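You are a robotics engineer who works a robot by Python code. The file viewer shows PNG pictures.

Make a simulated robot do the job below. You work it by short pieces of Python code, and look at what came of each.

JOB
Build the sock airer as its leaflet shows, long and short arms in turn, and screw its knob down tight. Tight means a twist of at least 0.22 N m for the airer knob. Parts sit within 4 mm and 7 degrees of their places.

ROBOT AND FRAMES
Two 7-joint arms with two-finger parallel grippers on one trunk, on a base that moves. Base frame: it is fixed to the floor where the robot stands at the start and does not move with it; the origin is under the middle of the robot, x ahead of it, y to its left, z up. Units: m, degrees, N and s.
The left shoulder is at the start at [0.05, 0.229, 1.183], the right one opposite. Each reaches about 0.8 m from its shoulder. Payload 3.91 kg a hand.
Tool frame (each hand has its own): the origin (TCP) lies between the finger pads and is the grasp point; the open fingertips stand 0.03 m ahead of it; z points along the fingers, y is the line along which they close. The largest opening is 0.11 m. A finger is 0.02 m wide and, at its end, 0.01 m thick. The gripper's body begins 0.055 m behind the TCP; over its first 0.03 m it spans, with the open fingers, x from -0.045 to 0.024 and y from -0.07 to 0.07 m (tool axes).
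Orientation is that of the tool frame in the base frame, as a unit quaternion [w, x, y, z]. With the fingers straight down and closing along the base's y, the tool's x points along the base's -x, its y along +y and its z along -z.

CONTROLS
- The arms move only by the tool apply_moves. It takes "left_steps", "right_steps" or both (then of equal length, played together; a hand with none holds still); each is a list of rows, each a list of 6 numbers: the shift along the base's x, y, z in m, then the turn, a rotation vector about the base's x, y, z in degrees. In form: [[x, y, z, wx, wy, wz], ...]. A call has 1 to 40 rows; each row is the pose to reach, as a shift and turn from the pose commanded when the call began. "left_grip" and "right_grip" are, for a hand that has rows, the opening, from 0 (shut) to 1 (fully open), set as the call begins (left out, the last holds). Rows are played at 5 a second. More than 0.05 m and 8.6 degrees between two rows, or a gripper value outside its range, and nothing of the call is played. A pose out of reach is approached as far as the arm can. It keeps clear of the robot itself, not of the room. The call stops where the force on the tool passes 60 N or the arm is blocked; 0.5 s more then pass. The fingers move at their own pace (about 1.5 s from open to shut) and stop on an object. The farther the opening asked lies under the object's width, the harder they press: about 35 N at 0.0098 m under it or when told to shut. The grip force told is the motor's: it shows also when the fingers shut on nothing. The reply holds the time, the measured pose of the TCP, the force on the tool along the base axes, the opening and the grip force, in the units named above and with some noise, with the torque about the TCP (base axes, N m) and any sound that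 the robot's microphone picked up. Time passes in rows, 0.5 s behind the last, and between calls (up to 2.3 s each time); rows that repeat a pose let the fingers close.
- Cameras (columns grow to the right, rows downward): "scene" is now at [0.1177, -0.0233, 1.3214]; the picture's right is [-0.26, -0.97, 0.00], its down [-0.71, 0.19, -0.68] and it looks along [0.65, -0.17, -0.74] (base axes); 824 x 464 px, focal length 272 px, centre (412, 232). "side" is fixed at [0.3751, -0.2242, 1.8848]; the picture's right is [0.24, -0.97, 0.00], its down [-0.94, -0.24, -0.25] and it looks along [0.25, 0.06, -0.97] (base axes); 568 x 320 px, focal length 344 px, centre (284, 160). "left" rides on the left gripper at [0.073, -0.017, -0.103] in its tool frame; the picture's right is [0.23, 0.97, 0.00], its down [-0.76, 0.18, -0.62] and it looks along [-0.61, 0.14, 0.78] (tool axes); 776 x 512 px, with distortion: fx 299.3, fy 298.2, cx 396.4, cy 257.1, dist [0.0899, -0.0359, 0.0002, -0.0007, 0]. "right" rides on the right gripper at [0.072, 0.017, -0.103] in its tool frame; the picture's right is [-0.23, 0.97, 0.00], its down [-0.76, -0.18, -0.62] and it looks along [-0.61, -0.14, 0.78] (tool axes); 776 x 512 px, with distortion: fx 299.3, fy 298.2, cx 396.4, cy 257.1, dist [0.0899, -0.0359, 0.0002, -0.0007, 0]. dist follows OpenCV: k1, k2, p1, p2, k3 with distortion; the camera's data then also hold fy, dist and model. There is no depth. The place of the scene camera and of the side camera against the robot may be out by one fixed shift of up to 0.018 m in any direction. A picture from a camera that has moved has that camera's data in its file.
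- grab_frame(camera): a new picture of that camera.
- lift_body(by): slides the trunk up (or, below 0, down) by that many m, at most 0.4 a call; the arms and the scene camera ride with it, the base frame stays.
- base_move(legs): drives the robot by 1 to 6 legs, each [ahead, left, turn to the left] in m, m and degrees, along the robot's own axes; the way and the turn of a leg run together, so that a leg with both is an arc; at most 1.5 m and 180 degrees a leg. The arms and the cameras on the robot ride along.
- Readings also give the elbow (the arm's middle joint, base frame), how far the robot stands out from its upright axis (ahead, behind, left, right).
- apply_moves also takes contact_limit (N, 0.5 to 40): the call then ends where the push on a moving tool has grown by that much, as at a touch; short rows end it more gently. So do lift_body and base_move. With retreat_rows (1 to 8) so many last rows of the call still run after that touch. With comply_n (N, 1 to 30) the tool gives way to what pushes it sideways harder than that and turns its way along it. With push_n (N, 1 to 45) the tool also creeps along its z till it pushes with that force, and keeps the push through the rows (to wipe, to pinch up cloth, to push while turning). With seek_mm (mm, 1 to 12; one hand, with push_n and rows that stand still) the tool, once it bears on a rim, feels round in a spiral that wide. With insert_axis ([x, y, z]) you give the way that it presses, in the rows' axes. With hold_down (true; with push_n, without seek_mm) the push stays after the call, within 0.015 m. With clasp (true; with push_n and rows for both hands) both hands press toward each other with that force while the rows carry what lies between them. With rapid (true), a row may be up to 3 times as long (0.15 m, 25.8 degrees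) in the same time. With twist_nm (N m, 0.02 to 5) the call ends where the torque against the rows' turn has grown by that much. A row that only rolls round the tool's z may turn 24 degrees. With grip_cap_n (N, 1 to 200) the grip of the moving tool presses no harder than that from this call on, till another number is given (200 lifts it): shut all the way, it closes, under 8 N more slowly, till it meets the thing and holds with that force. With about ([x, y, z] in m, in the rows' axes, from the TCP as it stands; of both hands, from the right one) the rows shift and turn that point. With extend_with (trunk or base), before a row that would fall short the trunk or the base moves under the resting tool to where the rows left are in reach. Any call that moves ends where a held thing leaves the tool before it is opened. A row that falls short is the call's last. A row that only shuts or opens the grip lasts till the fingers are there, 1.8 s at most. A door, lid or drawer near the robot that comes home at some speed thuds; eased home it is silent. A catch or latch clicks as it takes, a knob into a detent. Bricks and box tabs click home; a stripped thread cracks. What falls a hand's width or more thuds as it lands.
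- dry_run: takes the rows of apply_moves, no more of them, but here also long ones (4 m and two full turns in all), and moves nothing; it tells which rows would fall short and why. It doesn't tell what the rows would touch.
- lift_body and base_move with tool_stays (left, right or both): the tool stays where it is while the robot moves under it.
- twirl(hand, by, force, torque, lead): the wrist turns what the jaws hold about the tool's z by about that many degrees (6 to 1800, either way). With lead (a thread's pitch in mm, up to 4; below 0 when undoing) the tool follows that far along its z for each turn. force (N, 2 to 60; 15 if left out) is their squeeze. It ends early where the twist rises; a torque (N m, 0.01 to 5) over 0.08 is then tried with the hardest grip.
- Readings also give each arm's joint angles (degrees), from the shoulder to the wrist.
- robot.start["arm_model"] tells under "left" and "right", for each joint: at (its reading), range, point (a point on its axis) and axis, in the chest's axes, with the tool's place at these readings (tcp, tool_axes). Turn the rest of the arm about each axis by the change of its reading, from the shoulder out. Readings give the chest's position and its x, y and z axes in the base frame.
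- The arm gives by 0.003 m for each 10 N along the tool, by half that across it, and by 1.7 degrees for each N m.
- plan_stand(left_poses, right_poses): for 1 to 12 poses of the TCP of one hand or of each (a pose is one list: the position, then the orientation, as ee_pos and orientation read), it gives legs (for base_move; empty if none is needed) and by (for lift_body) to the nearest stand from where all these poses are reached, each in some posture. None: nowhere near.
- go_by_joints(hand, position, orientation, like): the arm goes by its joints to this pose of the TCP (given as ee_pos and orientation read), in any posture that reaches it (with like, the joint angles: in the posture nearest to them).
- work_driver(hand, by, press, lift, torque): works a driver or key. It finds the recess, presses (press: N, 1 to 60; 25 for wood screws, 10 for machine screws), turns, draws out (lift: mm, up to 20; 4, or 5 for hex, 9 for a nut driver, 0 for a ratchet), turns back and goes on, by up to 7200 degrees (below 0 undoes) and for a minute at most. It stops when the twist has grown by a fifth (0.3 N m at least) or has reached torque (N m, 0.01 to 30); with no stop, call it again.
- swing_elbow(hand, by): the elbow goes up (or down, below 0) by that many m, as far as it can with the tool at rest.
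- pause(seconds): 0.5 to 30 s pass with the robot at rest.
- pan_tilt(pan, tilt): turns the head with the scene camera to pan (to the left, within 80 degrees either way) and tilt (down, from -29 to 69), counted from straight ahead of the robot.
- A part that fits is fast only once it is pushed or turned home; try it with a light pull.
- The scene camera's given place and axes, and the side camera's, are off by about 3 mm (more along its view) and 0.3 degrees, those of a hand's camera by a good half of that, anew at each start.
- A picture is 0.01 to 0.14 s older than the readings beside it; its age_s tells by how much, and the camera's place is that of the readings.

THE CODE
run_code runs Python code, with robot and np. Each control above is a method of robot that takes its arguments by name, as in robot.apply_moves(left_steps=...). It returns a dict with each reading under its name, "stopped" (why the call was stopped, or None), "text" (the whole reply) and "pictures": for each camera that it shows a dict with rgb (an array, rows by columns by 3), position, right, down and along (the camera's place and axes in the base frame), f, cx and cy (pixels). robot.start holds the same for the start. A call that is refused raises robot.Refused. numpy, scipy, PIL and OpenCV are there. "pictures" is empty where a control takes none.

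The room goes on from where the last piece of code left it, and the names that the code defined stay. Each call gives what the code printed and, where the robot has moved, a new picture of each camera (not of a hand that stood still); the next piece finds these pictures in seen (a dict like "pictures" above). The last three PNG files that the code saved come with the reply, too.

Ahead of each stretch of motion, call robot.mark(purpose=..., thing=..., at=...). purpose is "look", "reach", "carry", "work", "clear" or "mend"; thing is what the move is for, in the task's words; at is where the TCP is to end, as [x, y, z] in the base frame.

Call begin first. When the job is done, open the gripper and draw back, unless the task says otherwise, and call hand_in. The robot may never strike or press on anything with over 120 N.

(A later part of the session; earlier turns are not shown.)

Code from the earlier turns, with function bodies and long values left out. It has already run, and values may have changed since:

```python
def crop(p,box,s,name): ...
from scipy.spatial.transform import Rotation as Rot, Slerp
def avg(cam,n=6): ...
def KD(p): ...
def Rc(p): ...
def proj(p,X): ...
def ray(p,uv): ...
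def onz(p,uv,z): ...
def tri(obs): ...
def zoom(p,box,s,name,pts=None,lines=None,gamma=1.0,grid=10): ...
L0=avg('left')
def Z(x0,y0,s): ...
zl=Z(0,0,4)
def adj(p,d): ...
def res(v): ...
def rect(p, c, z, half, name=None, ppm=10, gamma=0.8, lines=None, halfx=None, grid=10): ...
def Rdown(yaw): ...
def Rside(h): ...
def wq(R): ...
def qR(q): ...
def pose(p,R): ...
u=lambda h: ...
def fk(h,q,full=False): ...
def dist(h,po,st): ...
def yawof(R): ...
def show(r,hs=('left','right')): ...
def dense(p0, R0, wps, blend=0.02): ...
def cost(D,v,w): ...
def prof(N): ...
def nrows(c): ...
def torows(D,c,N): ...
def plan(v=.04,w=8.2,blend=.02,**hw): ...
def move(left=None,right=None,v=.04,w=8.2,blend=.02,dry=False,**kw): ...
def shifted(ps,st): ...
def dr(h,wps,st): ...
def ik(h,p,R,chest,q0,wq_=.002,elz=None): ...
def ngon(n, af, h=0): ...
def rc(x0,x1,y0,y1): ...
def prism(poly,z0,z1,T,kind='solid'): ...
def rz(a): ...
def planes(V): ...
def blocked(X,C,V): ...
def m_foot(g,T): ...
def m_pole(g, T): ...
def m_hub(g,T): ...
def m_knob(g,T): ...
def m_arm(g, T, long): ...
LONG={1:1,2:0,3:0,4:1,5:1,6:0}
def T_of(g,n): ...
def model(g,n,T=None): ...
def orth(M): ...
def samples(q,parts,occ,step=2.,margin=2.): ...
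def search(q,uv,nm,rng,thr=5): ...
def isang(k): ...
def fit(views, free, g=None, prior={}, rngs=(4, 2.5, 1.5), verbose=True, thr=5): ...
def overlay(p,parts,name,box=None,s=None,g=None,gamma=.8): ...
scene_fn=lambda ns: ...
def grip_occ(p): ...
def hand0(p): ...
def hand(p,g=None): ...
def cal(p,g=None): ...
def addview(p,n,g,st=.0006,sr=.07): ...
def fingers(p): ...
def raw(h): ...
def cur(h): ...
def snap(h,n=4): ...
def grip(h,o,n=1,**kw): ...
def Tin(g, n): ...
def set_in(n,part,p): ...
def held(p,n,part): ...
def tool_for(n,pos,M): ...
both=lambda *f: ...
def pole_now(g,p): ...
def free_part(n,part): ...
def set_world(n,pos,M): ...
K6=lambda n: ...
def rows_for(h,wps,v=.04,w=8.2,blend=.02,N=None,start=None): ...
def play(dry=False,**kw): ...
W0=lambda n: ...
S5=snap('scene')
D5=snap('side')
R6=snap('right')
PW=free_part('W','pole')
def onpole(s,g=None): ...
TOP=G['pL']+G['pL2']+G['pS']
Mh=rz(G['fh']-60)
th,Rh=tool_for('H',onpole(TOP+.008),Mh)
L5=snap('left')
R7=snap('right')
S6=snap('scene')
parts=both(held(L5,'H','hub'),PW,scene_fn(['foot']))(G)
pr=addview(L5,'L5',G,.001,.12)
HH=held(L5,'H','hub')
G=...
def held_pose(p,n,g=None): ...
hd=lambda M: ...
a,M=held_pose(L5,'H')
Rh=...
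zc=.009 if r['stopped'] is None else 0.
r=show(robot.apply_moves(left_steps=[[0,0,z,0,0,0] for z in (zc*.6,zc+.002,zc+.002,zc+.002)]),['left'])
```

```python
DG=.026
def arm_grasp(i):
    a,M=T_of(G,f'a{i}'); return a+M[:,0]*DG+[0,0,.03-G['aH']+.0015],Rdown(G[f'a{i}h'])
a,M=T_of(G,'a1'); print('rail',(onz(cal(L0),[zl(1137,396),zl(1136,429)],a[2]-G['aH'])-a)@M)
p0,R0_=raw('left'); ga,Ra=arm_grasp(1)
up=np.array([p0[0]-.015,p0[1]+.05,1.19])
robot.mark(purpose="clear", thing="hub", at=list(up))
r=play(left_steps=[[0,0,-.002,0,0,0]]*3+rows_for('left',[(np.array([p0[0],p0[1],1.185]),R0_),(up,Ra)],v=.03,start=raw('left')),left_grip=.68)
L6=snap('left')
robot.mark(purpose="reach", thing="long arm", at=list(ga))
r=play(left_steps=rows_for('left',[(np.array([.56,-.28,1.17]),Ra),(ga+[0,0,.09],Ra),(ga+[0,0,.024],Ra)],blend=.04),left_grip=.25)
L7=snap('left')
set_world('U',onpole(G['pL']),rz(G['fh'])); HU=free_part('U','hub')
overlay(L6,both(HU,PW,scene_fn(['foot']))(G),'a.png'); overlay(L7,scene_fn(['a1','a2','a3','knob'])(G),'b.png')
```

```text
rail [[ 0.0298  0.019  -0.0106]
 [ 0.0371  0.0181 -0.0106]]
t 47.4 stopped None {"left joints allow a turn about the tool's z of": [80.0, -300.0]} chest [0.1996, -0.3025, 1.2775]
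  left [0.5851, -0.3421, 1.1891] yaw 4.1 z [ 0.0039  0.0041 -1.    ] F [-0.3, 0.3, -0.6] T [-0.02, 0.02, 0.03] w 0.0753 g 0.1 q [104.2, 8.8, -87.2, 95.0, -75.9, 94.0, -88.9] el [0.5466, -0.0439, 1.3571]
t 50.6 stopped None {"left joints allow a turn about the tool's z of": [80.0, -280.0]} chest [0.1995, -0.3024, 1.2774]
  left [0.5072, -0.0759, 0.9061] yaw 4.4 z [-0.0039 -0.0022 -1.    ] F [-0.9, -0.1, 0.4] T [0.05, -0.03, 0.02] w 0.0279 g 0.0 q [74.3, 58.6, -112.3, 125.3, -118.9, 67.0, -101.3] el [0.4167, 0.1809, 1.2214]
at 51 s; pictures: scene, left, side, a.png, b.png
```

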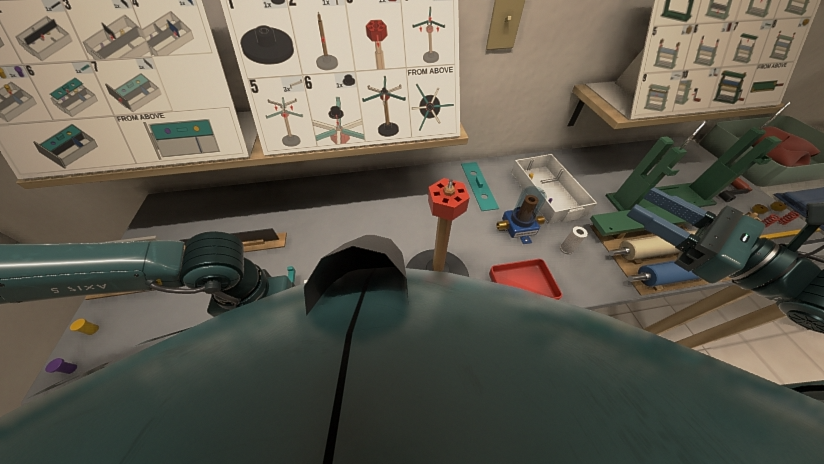

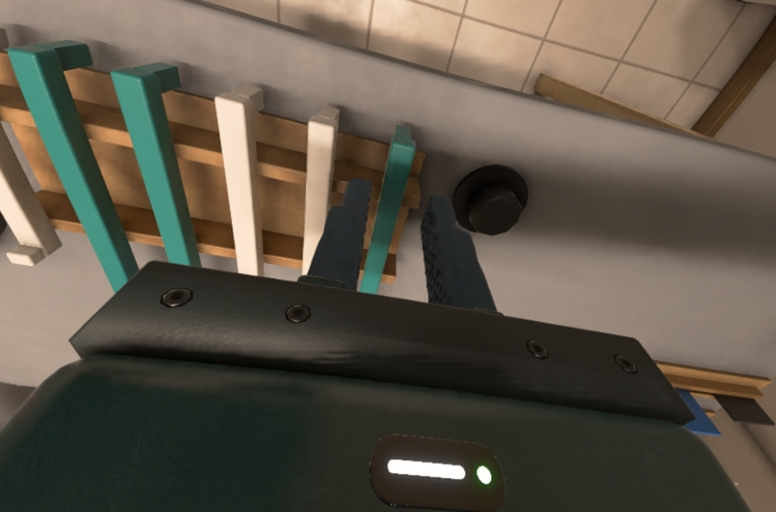

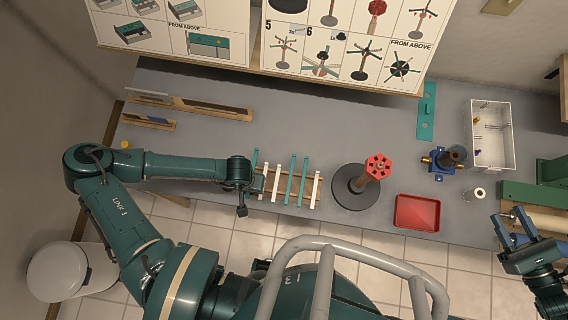

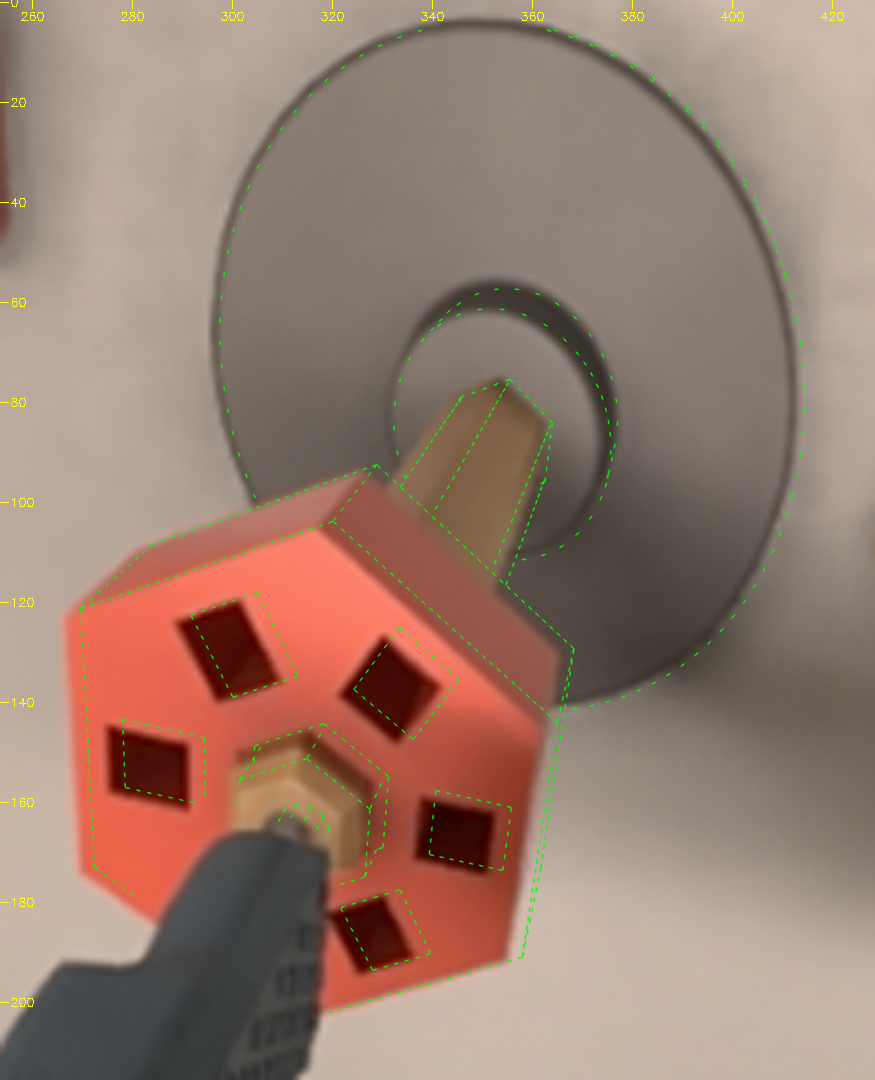

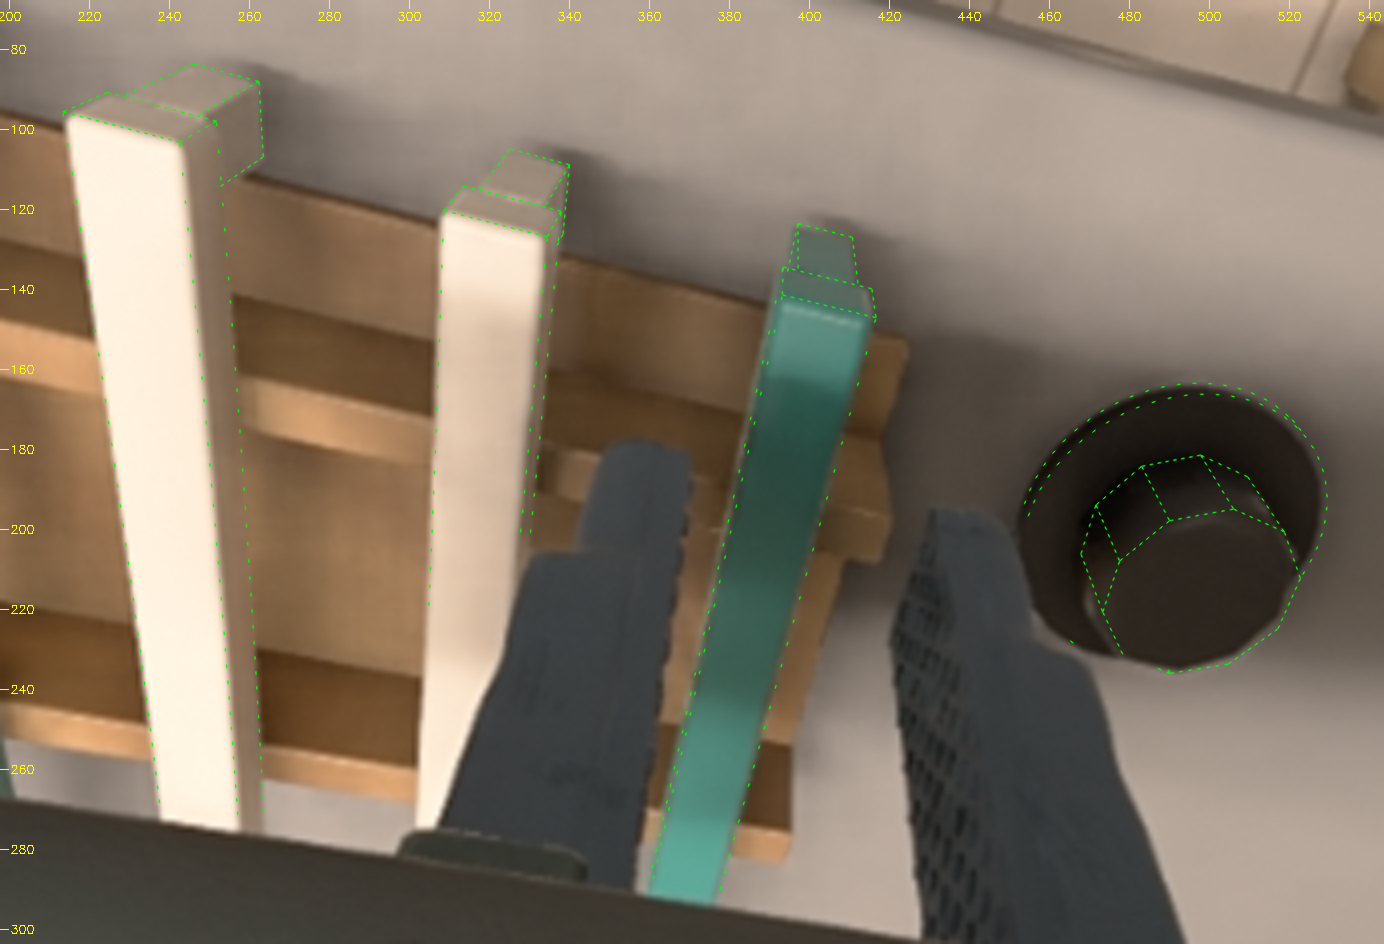

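```python
CNT=[0]
def newview(p,st=.001,sr=.12):
    CNT[0]+=1; n=f'V{CNT[0]}_'
    if 'h' in p: return addview(p,n,G,st,sr)
    pr=addview(p,n,G)
    for k in K6(n): G[k]=G['S5'+k[-2:]]; pr[k]=(G[k],.0015 if k[-2]=='t' else .1)
    return pr
RACK=[f'a{i}' for i in range(1,7)]
R8=snap('right'); S7=snap('scene'); D7=snap('side'); D7['id']='D0'
pr={**newview(L6),**newview(R8),**newview(S7)}
up_={'Ur0':(0,.4),'Ur1':(0,.4),'Wr0':(0,.4),'Wr1':(0,.4)}
G=fit([(L6,both(HU,PW,scene_fn(['foot']+RACK))),(R8,both(HU,PW,scene_fn(RACK[3:]))),(S7,both(HU,PW)),(D7,both(HU,PW,scene_fn(['foot'])))],list(pr)+K6('U')+['Wr0','Wr1'],prior={**pr,**up_},rngs=(6,3,1.5))
overlay(L6,both(HU,PW,scene_fn(['foot']))(G),'a.png')
def pick_arm(h,i,p):
    global G
    pr=newview(p); G=fit([(p,scene_fn(RACK))],list(pr),prior=pr,rngs=(5,2.5,1.5))
    ga,Ra=arm_grasp(i); robot.mark(purpose="reach", thing="long arm" if LONG[i] else "short arm", at=list(ga))
    r=move(**{h:[(ga,Ra)]},v=.01,contact_limit=6)
    r=grip(h,0); q=snap(h); n=f'A{i}'; set_in(n,f'a{i}',q); G[n+'t1']=0.
    RACK.remove(f'a{i}')
    G=fit([(q,held(q,n,f'a{i}'))],K6(n),prior={n+'t2':(G[n+'t2'],.0007),n+'r0':(0,.5),n+'r1':(0,.3)},rngs=(5,2.5,1.5))
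    return q
L8=pick_arm('left',1,L7); overlay(L8,held(L8,'A1','a1')(G),'b.png')
```

```text
n,med: [(1350, 0.16), (662, 0.26), (221, 0.15), (190, 0.18)]
{'V1_t0': -0.32, 'V1_r0': 0.12, 'V1_t1': 1.36, 'V1_r1': -0.04, 'V1_t2': 0.29, 'V1_r2': 0.04, 'V2_t0': -0.08, 'V2_r0': 0.08, 'V2_t1': 0.18, 'V2_r1': 0.04, 'V2_t2': 0.48, 'V2_r2': 0.09, 'V3_t0': -9.89, 'V3_r0': -0.05, 'V3_t1': 0.69, 'V3_r1': -0.0, 'V3_t2': -19.94, 'V3_r2': -0.14, 'Ut0': 600.47, 'Ut1': -391.45, 'Ut2': 1071.7, 'Ur0': 0.0, 'Ur1': 0.09, 'Ur2': -0.11, 'Wr0': 0.03, 'Wr1': -0.11}
n,med: [(767, 0.23)]
{'V4_t0': -0.52, 'V4_r0': -0.02, 'V4_t1': 0.28, 'V4_r1': 0.03, 'V4_t2': 0.87, 'V4_r2': -0.01}
t 51.9 stopped None {"left joints allow a turn about the tool's z of": [80.0, -320.0]} chest [0.1996, -0.3025, 1.277]
  left [0.5092, -0.0797, 0.8843] yaw 4.5 z [ 0.0017  0.0081 -1.    ] F [-0.5, 0.2, 0.2] T [-0.02, 0.01, -0.01] w 0.0279 g 0.1 q [73.0, 55.8, -114.7, 122.3, -121.8, 64.5, -99.4] el [0.4298, 0.1717, 1.2144]
t 52.7 stopped None {'left_mean force': [0.34, 0.24, 0.12], 'right_mean force': [-0.14, 0.17, 0.28], "left joints allow a turn about the tool's z of": [80.0, -320.0]} chest [0.1996, -0.3025, 1.277]
  left [0.5087, -0.0813, 0.8844] yaw 4.5 z [ 0.0017  0.0081 -1.    ] F [0.6, 0.3, 0.5] T [0.01, -0.01, 0.01] w 0.0107 g 35.4 q [72.9, 55.6, -114.6, 122.3, -121.8, 64.6, -99.2] el [0.4312, 0.1751, 1.2146]
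n,med: [(65, 0.39)]
{'A1t0': 26.83, 'A1t1': -0.19, 'A1t2': 20.88, 'A1r0': -0.16, 'A1r1': 0.32, 'A1r2': 0.11}
at 53 s; pictures: scene, left, side, a.png, b.png
```

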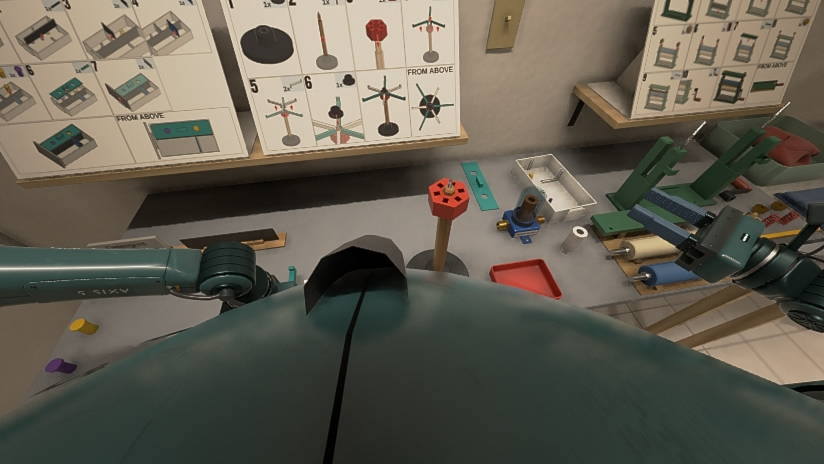

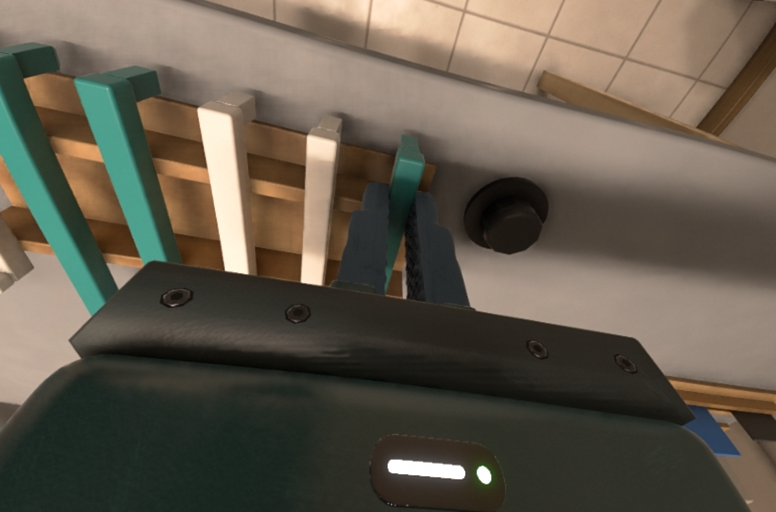

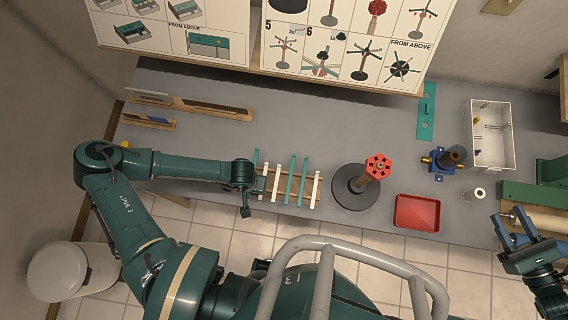

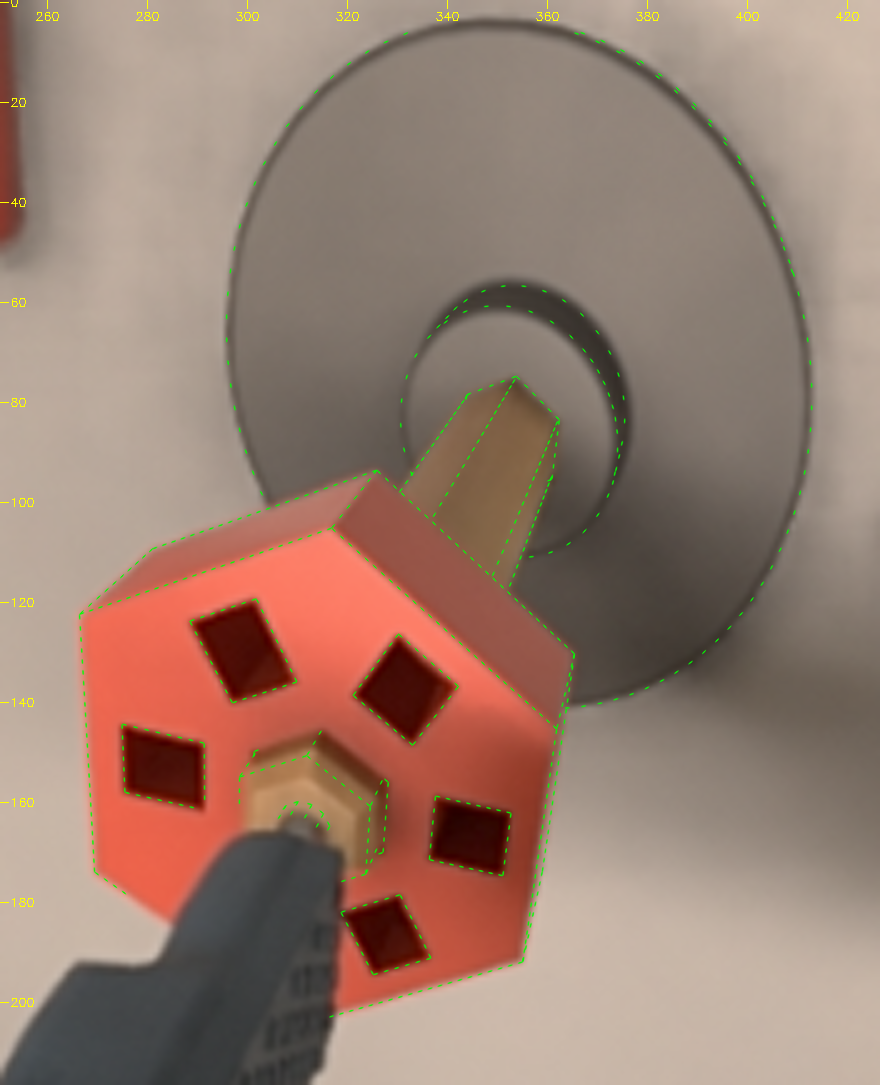

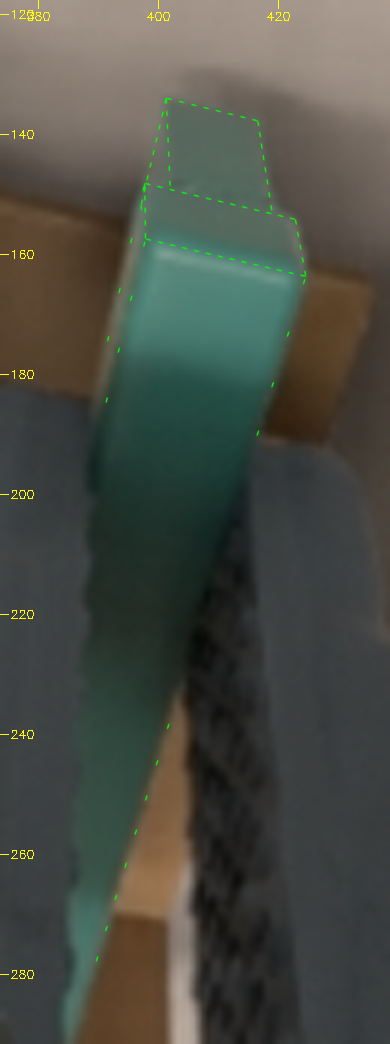

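```python
def peg_local(): return np.array([G['g0']+G['gA']/2,0,-G['aH']-G['gL']])
def hole(k,g=None):
    g=g or G; a,M=Tin(g,'U'); M=M@rz(60*k); return a+M@[g['hR'],0,g['hH']],M
def tool_at_hole(n,k,hgt):
    c,M=hole(k); return tool_for(n,c+M[:,2]*hgt-M@peg_local(),M)
def yaw_mid(Ra,Rb,f): return Slerp([0,1],Rot.concatenate([Ra,Rb]))(f)
PLACED={}
def placed_fn(g):
    o=[]
    for i,k in PLACED.items():
        c,M=hole(k,g); o+=model(g,f'a{i}',(c-M[:,2]*g['gL']-M@peg_local(),M))
    return o
def peg_err(p,n,k,g=None):
    a,M=held_pose(p,n,g); c,Mh=hole(k,g); e=Mh.T@(a+M@peg_local()-c); 
    print('peg-hole (radial,side,up) mm',e*1000,'rot',np.degrees(Rot.from_matrix(Mh.T@M).as_rotvec())); return e
t,R_=tool_at_hole('A1',1,.004); p0,R0_=cur('left'); print(t,yawof(R_))
robot.mark(purpose="carry", thing="long arm", at=list(t))
r=play(left_steps=rows_for('left',[(p0+[0,0,.07],R0_),(np.array([.565,-.23,1.17]),yaw_mid(R0_,R_,.68)),(t+[0,0,.035],R_),(t,R_)],blend=.03))
L9=snap('left'); R9=snap('right'); S8=snap('scene'); R9['id']=R8['id']; S8['id']=S7['id']
parts=both(held(L9,'A1','a1'),HU,PW)(G)
overlay(L9,parts,'a.png',box=(320,30,490,200)); overlay(R9,parts,'b.png',box=(80,70,240,200))
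```

```text
[ 0.5971 -0.3502  1.1572] 94.72429210854192
t 56.3 stopped None {"left joints allow a turn about the tool's z of": [170.0, -210.0]} chest [0.1996, -0.3025, 1.2776]
  left [0.5966, -0.3514, 1.155] yaw 94.5 z [-0.0089  0.011  -0.9999] F [-0.7, -0.1, -0.4] T [0.01, 0.0, 0.03] w 0.0107 g 35.4 q [102.2, 7.0, -91.5, 92.1, -77.6, 90.1, -0.6] el [0.551, -0.0563, 1.3432]
at 56 s; pictures: scene, left, side, a.png, b.png
```

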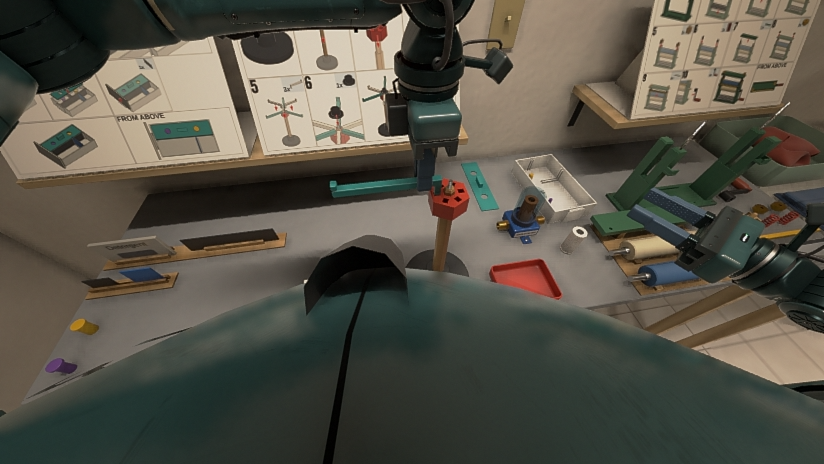

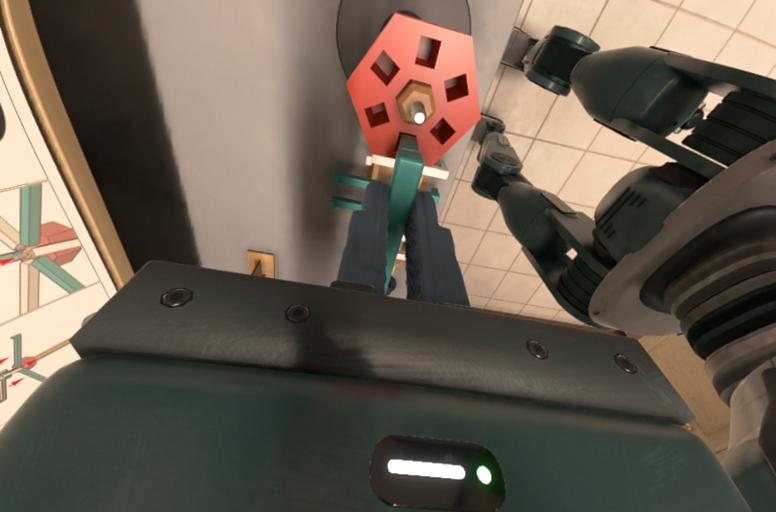

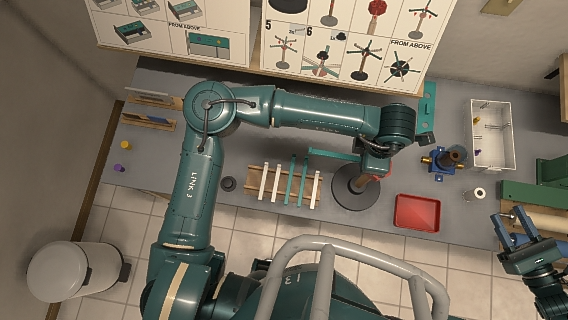

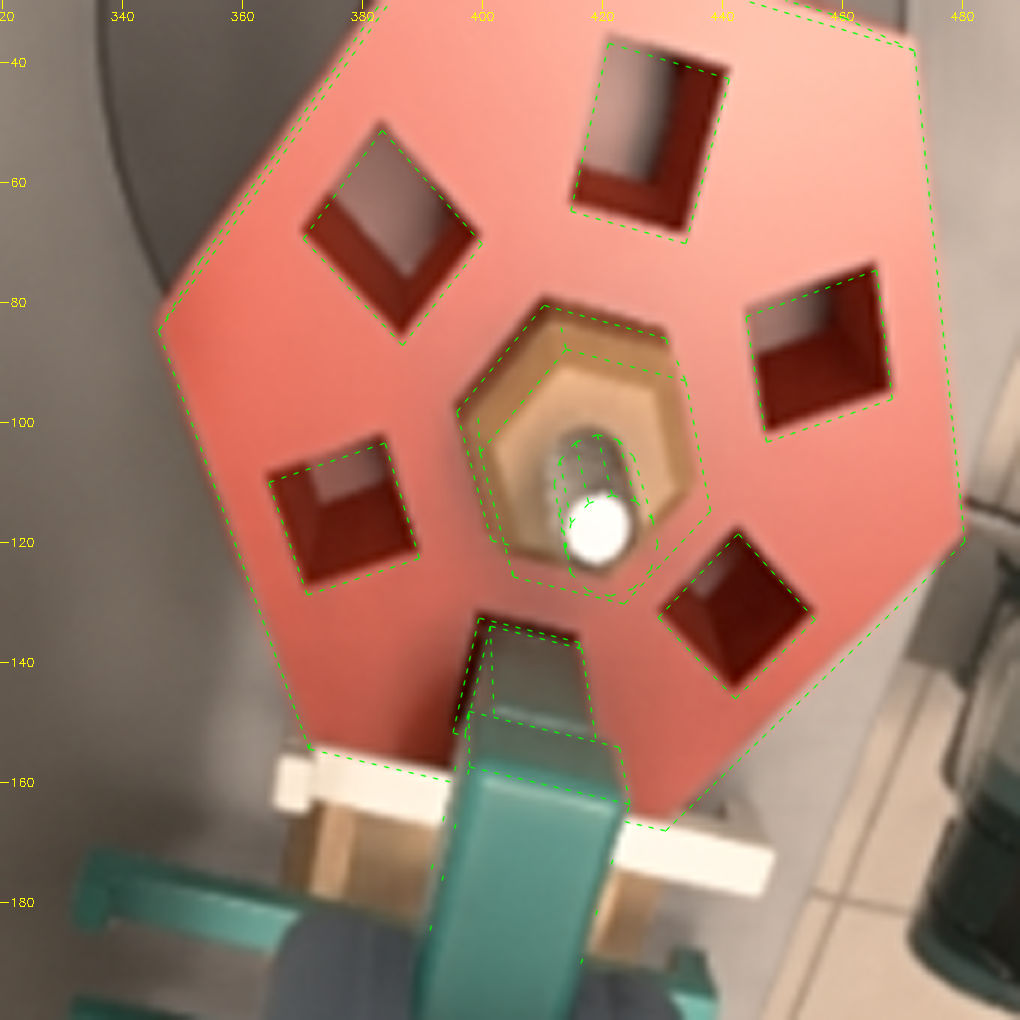

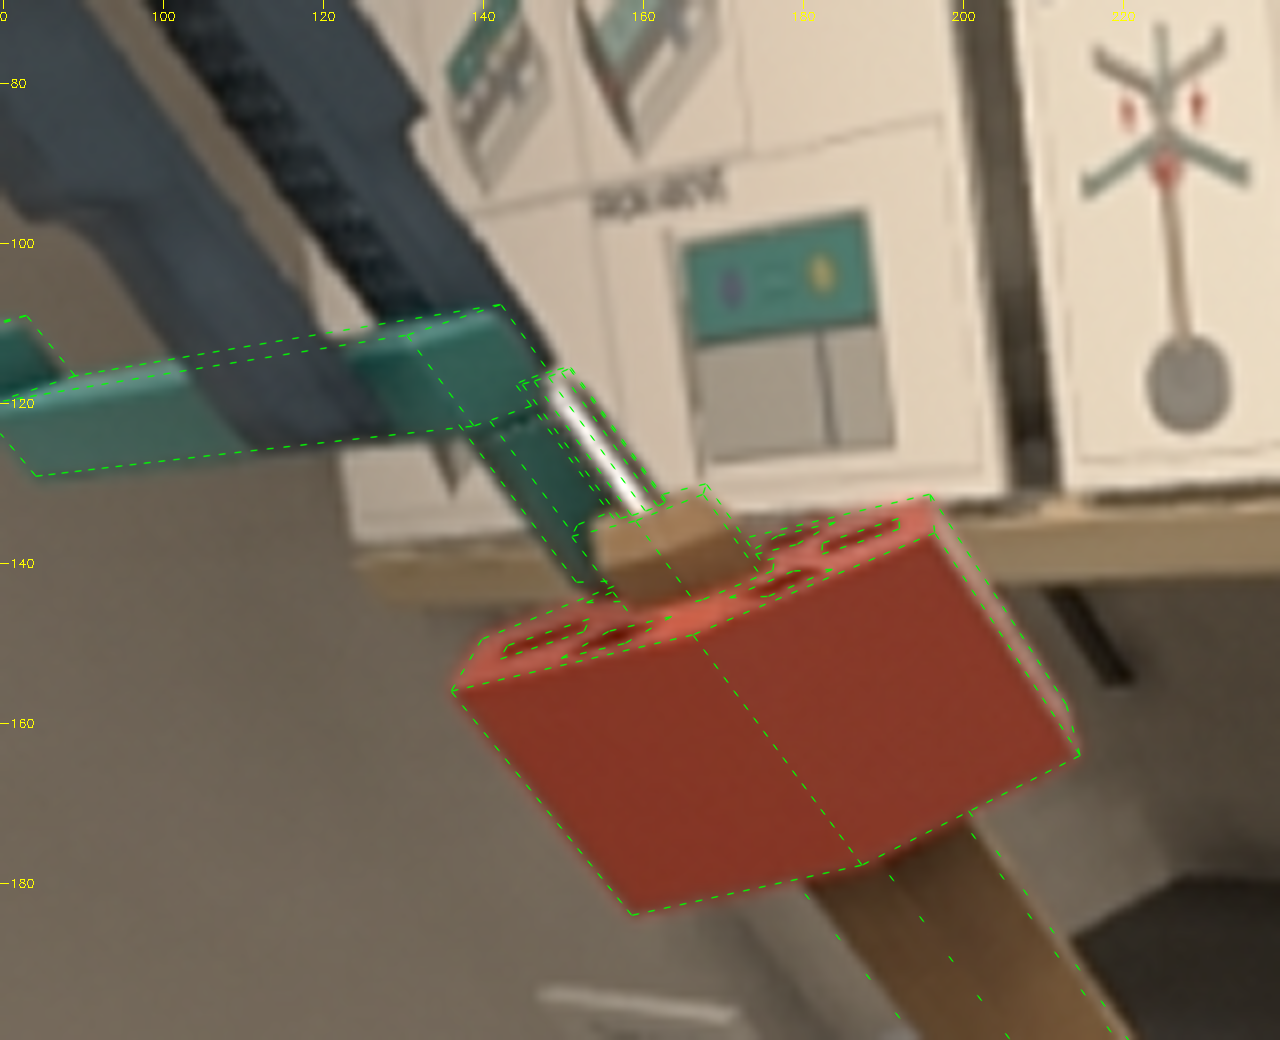

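```python
PWlow=lambda g:[PW(g)[0]]+[(v,'draw') for v,_ in PW(g)[1:]]
def hover_fit(p,n,k,extra=(),verbose=False,rngs=(5,2.5,1.5),hold=True):
    global G
    pr=newview(p); HA=held(p,n,n.lower())
    for kk in K6(n): pr[kk]=(G[kk],.0005 if kk[-2]=='t' else .3)
    for kk in K6('U'): pr[kk]=(G[kk],(.0002 if kk[-1]=='2' else .0007) if kk[-2]=='t' else (1. if kk[-1]=='2' else .2))
    V=[(p,both(HA,HU,PWlow,placed_fn,scene_fn(['foot'])))]+[(e,both(HA,HU,PWlow,placed_fn)) for e in extra]
    G=fit(V,list(pr),prior=pr,rngs=rngs,verbose=verbose)
    return peg_err(p,n,k)
peg_err(L9,'A1',1)
e=hover_fit(L9,'A1',1,extra=(R9,S8),verbose=True)
overlay(L9,both(held(L9,'A1','a1'),HU)(G),'a.png',box=(380,115,440,175),s=16)
zoom(L9,(380,115,440,175),16,'b.png',gamma=.7)
```

```text
peg-hole (radial,side,up) mm [-0.7658  0.3488  2.6161] rot [ 0.0767 -0.1515 -0.2275]
n,med: [(627, 0.16), (387, 0.25), (338, 0.19)]
{'V5_t0': -0.56, 'V5_r0': -0.32, 'V5_t1': 0.6, 'V5_r1': -0.04, 'V5_t2': -0.12, 'V5_r2': 0.01, 'A1t0': 26.69, 'A1t1': -0.1, 'A1t2': 21.44, 'A1r0': 0.19, 'A1r1': 0.33, 'A1r2': 0.12, 'Ut0': 600.31, 'Ut1': -391.38, 'Ut2': 1071.76, 'Ur0': 0.6, 'Ur1': 0.09, 'Ur2': -0.25}
peg-hole (radial,side,up) mm [-0.032   0.6096  1.8208] rot [-0.2428  0.7707 -0.0972]
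at 56 s; pictures: a.png, b.png
```

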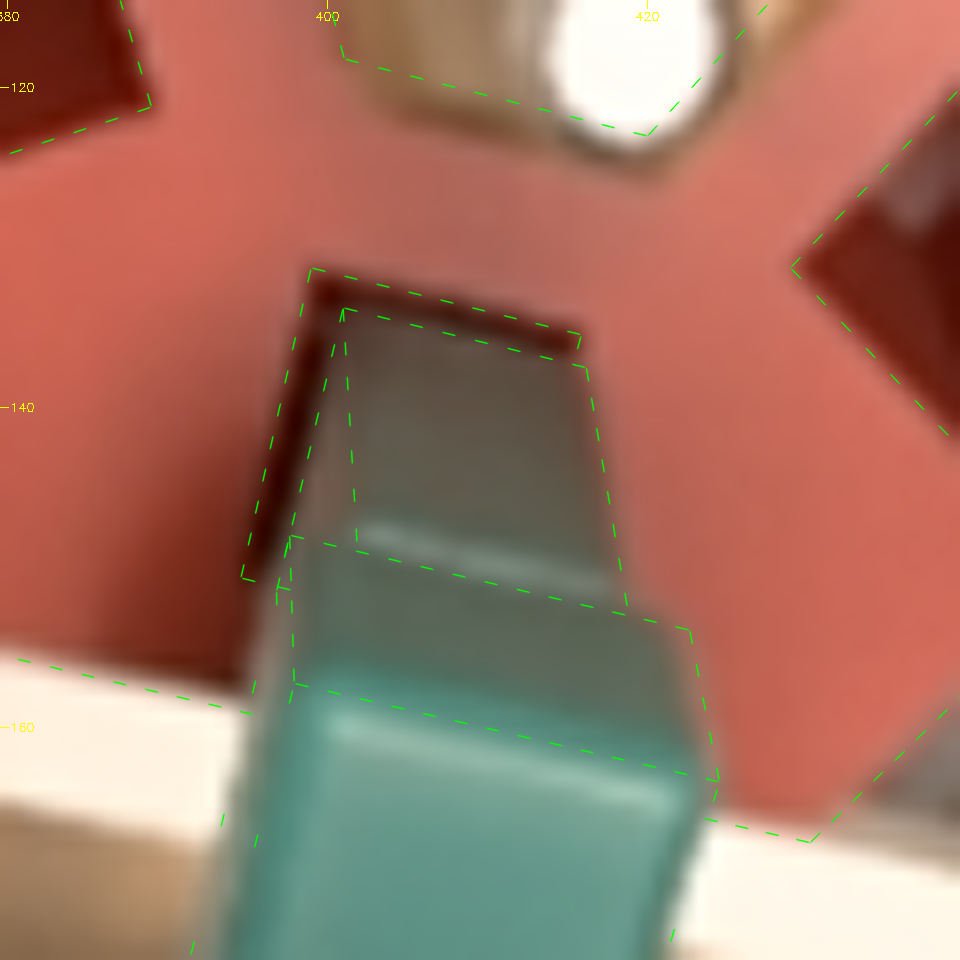

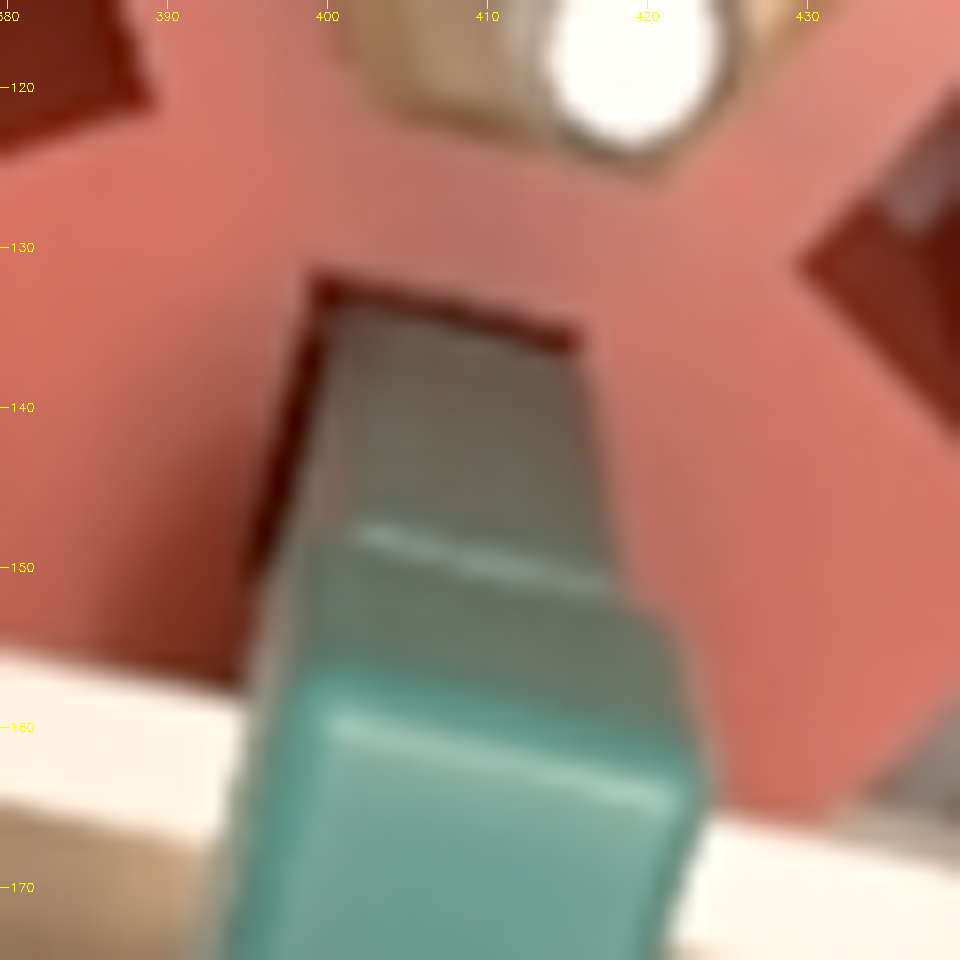

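```python
G['Ur0']=G['Ur1']=0.
def insert(h,k,e,limit=4,over=.002):
    c,M=hole(k); d=-(M[:,0]*e[0]+M[:,1]*e[1]); H=e[2]; tot=H+G['gL']+over
    zs_=[H*.3,H*.75,H+.0015]+list(np.linspace(H+.0015,tot,6)[1:])
    p0=raw(h)[0]; robot.mark(purpose="carry", thing=THING, at=list(p0+d-[0,0,tot]))
    r=show(robot.apply_moves(**{h+'_steps':[[d[0],d[1],-z,0,0,0] for z in zs_]},contact_limit=limit),[h])
    dep=p0[2]-r[h+'_ee_pos'][2]-H; print('peg depth mm',dep*1000); return dep
THING='long arm'
dep=insert('left',1,np.array([-.00015,.0005,.0019]))
L10=snap('left'); zoom(L10,(370,115,450,195),12,'b.png',gamma=.7)
```

```text
t 58.7 stopped stopped in row 8 (left hand): the force on the tool changed by as much as was asked; the commanded pose now lies on the row's line, as far along as the tool got {"left joints allow a turn about the tool's z of": [170.0, -210.0], 'stopped in row 8 (left hand)': "the force on the tool changed by as much as was asked; the commanded pose now lies on the row's line, as far along as the tool got"} chest [0.1994, -0.3024, 1.2775]
  left [0.5968, -0.3502, 1.1341] yaw 94.4 z [-0.006   0.0083 -0.9999] F [-0.1, 1.2, 0.3] T [-0.04, 0.01, -0.02] w 0.0107 g 35.1 q [100.3, 7.2, -93.1, 92.9, -79.6, 88.3, -0.4] el [0.5526, -0.0533, 1.3324]
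peg depth mm 18.99999999999992
at 59 s; pictures: scene, left, side, b.png
```

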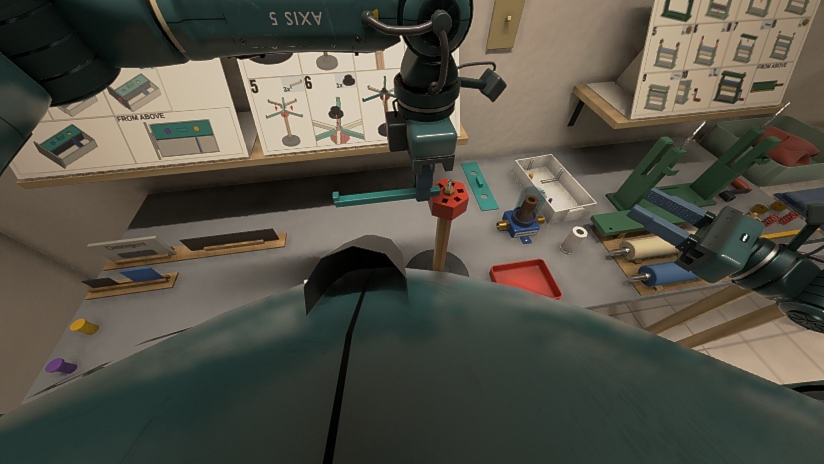

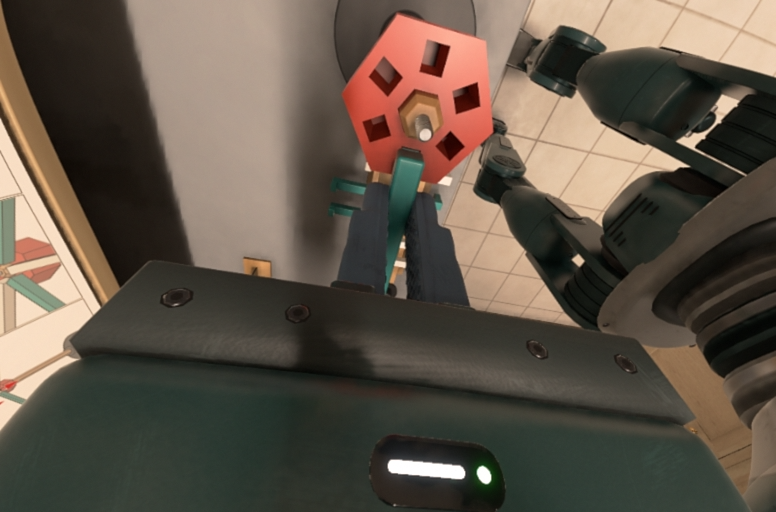

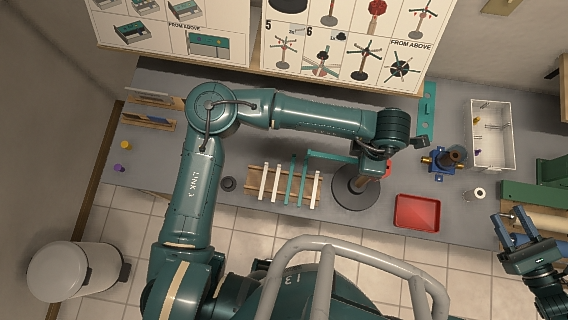

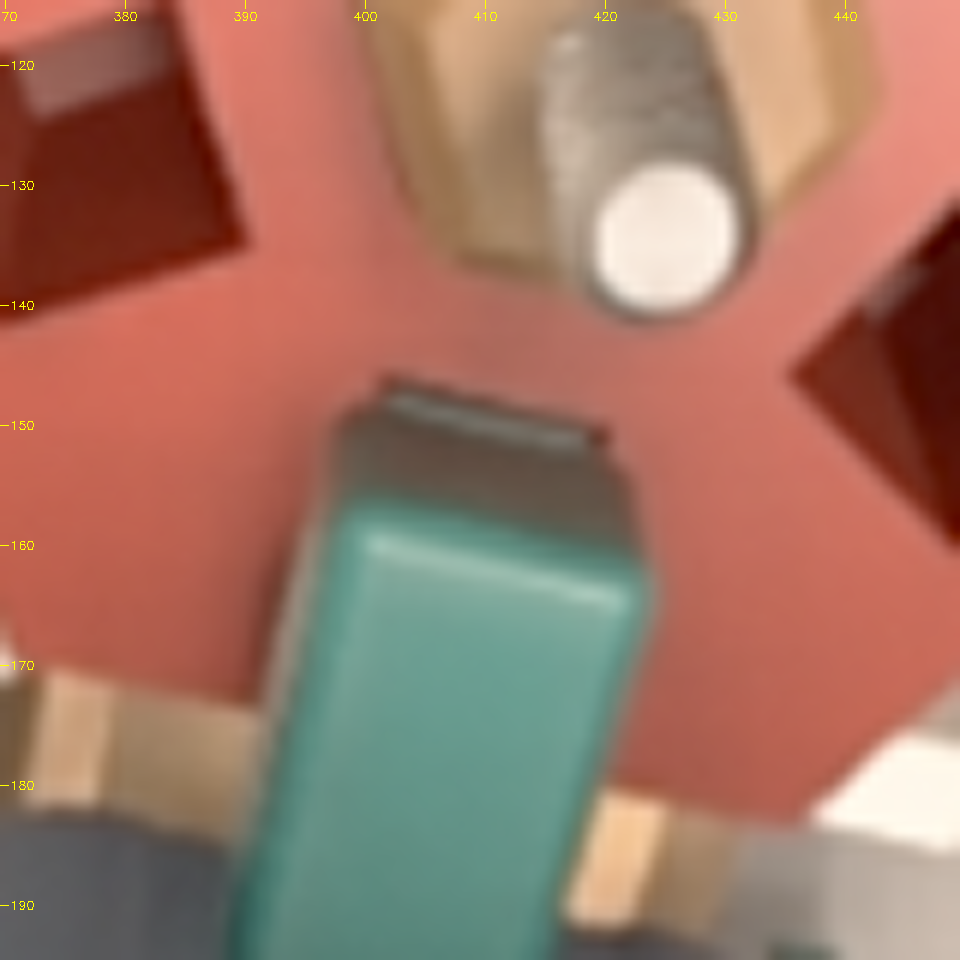

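```python
def hover_fit(p,n,k,extra=(),verbose=False,rngs=(5,2.5,1.5)):
    global G
    pr=newview(p,.001,.05); HA=held(p,n,n.lower())
    for kk in K6(n): pr[kk]=(G[kk],.0004 if kk[-2]=='t' else .2)
    for kk in ('Ut0','Ut1'): pr[kk]=(G[kk],.0007)
    pr['Ur2']=(G['Ur2'],1.)
    V=[(p,both(HA,HU,PWlow,placed_fn,scene_fn(['foot'])))]+[(e,both(HA,HU,PWlow,placed_fn)) for e in extra]
    G=fit(V,list(pr),prior=pr,rngs=rngs,verbose=verbose)
    return peg_err(p,n,k)
def others():
    a=snap('right'); b=snap('scene'); a['id']=R8['id']; a['_h']=hand0(R8); b.update({k:S7[k] for k in('position','right','down','along','id')}); return a,b
e=hover_fit(L10,'A1',1,extra=others(),verbose=True)
PLACED[1]=1
def sdbox(X,lo,hi): d=np.maximum(np.array(lo)-X,X-np.array(hi)); return np.linalg.norm(np.maximum(d,0),axis=1)+np.minimum(d.max(1),0)
def sdcap(X,a,b,r_):
    a=np.array(a,float);b=np.array(b,float); t=np.clip((X-a)@(b-a)/((b-a)@(b-a)),0,1); return np.linalg.norm(X-a-t[:,None]*(b-a),axis=1)-r_
def cloud(parts):
    o=[]
    for V,k in parts:
        if k=='hole': continue
        n=len(V)//2
        for i in range(n):
            for a,b in((i,(i+1)%n),(n+i,n+(i+1)%n),(i,n+i)): o.append(np.linspace(V[a],V[b],max(2,int(np.linalg.norm(V[a]-V[b])/.004))))
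    return np.vstack(o)
def clearance(h,rows,heldn=None,w=.028,start=None,skip=None):
    p0,R0=start or cur(h); X=cloud(both(HU,PW,placed_fn,scene_fn(['foot']+RACK))(G)); sg=-1 if h=='left' else 1
    rows=np.r_[[[0]*6],rows]; out=[]
    for j in np.arange(.5,len(rows)-.9,.5):
        row=(rows[int(j)]+rows[int(np.ceil(j))])/2
        p=p0+row[:3]; R=(Rot.from_rotvec(row[3:],degrees=True)*R0).as_matrix(); Y=(X-p)@R
        d={'fing':min(sdbox(Y,[-.01,w/2,-.055],[.01,w/2+.011,.03]).min(),sdbox(Y,[-.01,-w/2-.011,-.055],[.01,-w/2,.03]).min()),'body':sdbox(Y,[-.045,-.072,-.125],[.026,.072,-.055]).min(),
           'cam':min(sdcap(Y,[.085,sg*.02,-.118],[.086,sg*.02,-.118],.035).min(),sdcap(Y,[.085,sg*.02,-.13],[.03,0,-.17],.025).min()),'wrist':sdcap(Y,[0,0,-.14],[0,0,-.19],.045).min()}
        if heldn:
            a,M=Tin(G,heldn); Zl=(Y-a)@M
            if heldn[0]=='A': L=G['aL'] if LONG[int(heldn[1])] else G['aS']; d['held']=min(sdbox(Zl,[0,-.006,-.011],[L,.006,.009]).min(),sdbox(Zl,[0,-.004,-.031],[.009,.004,0]).min())
            else: d['held']=sdbox(Zl,[-.025,-.025,0],[.025,.025,.024]).min()
        k=min(d,key=d.get); out.append(f'{k}{d[k]*1000:.0f}')
    print(' '.join(out))
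def to_rack(i,via=None):
    p0,R0=cur('left'); ga,Ra=arm_grasp(i); y0=YAW[0]; y1=yawof(Ra); Y=lambda f:Rdown(y0+(y1-y0)*f)
    wps=[(p0+[0,0,.045],R0)]+[(np.array(p),Y(f)) for p,f in via]+[(ga+[0,.01,.06],Ra),(ga+[0,0,.024],Ra)]
    return W0(2)+rows_for('left',wps,blend=.03)
YAW=[94.5]
rows=to_rack(4,[([.56,-.24,1.185],.4),([.52,-.13,1.11],.75),([.512,-.13,1.0],1)])
clearance('left',rows); play(dry=True,left_steps=rows)
```

```text
n,med: [(660, 0.23), (344, 0.2), (326, 0.24)]
{'V6_t0': 0.67, 'V6_r0': -0.13, 'V6_t1': 0.31, 'V6_r1': -0.02, 'V6_t2': -0.19, 'V6_r2': -0.01, 'A1t0': 26.49, 'A1t1': -0.12, 'A1t2': 21.88, 'A1r0': 0.3, 'A1r1': 0.29, 'A1r2': 0.09, 'Ut0': 600.23, 'Ut1': -391.11, 'Ur2': -0.24}
peg-hole (radial,side,up) mm [  0.4203  -0.2867 -19.2561] rot [-0.3877  0.0513 -0.1514]
fing5 fing5 fing5 fing5 fing8 fing10 fing22 fing35 fing37 fing39 fing40 fing40 fing41 fing41 fing41 fing36 fing27 fing21 fing16 fing25 fing39 fing52 body60 body57 body46 body41 body37 body34 body30 body28 body20 body18 body26 wrist32 wrist30 fing26 fing21 fing17
19 rows: every row is in reach
at 59 s; pictures: scene, side
```

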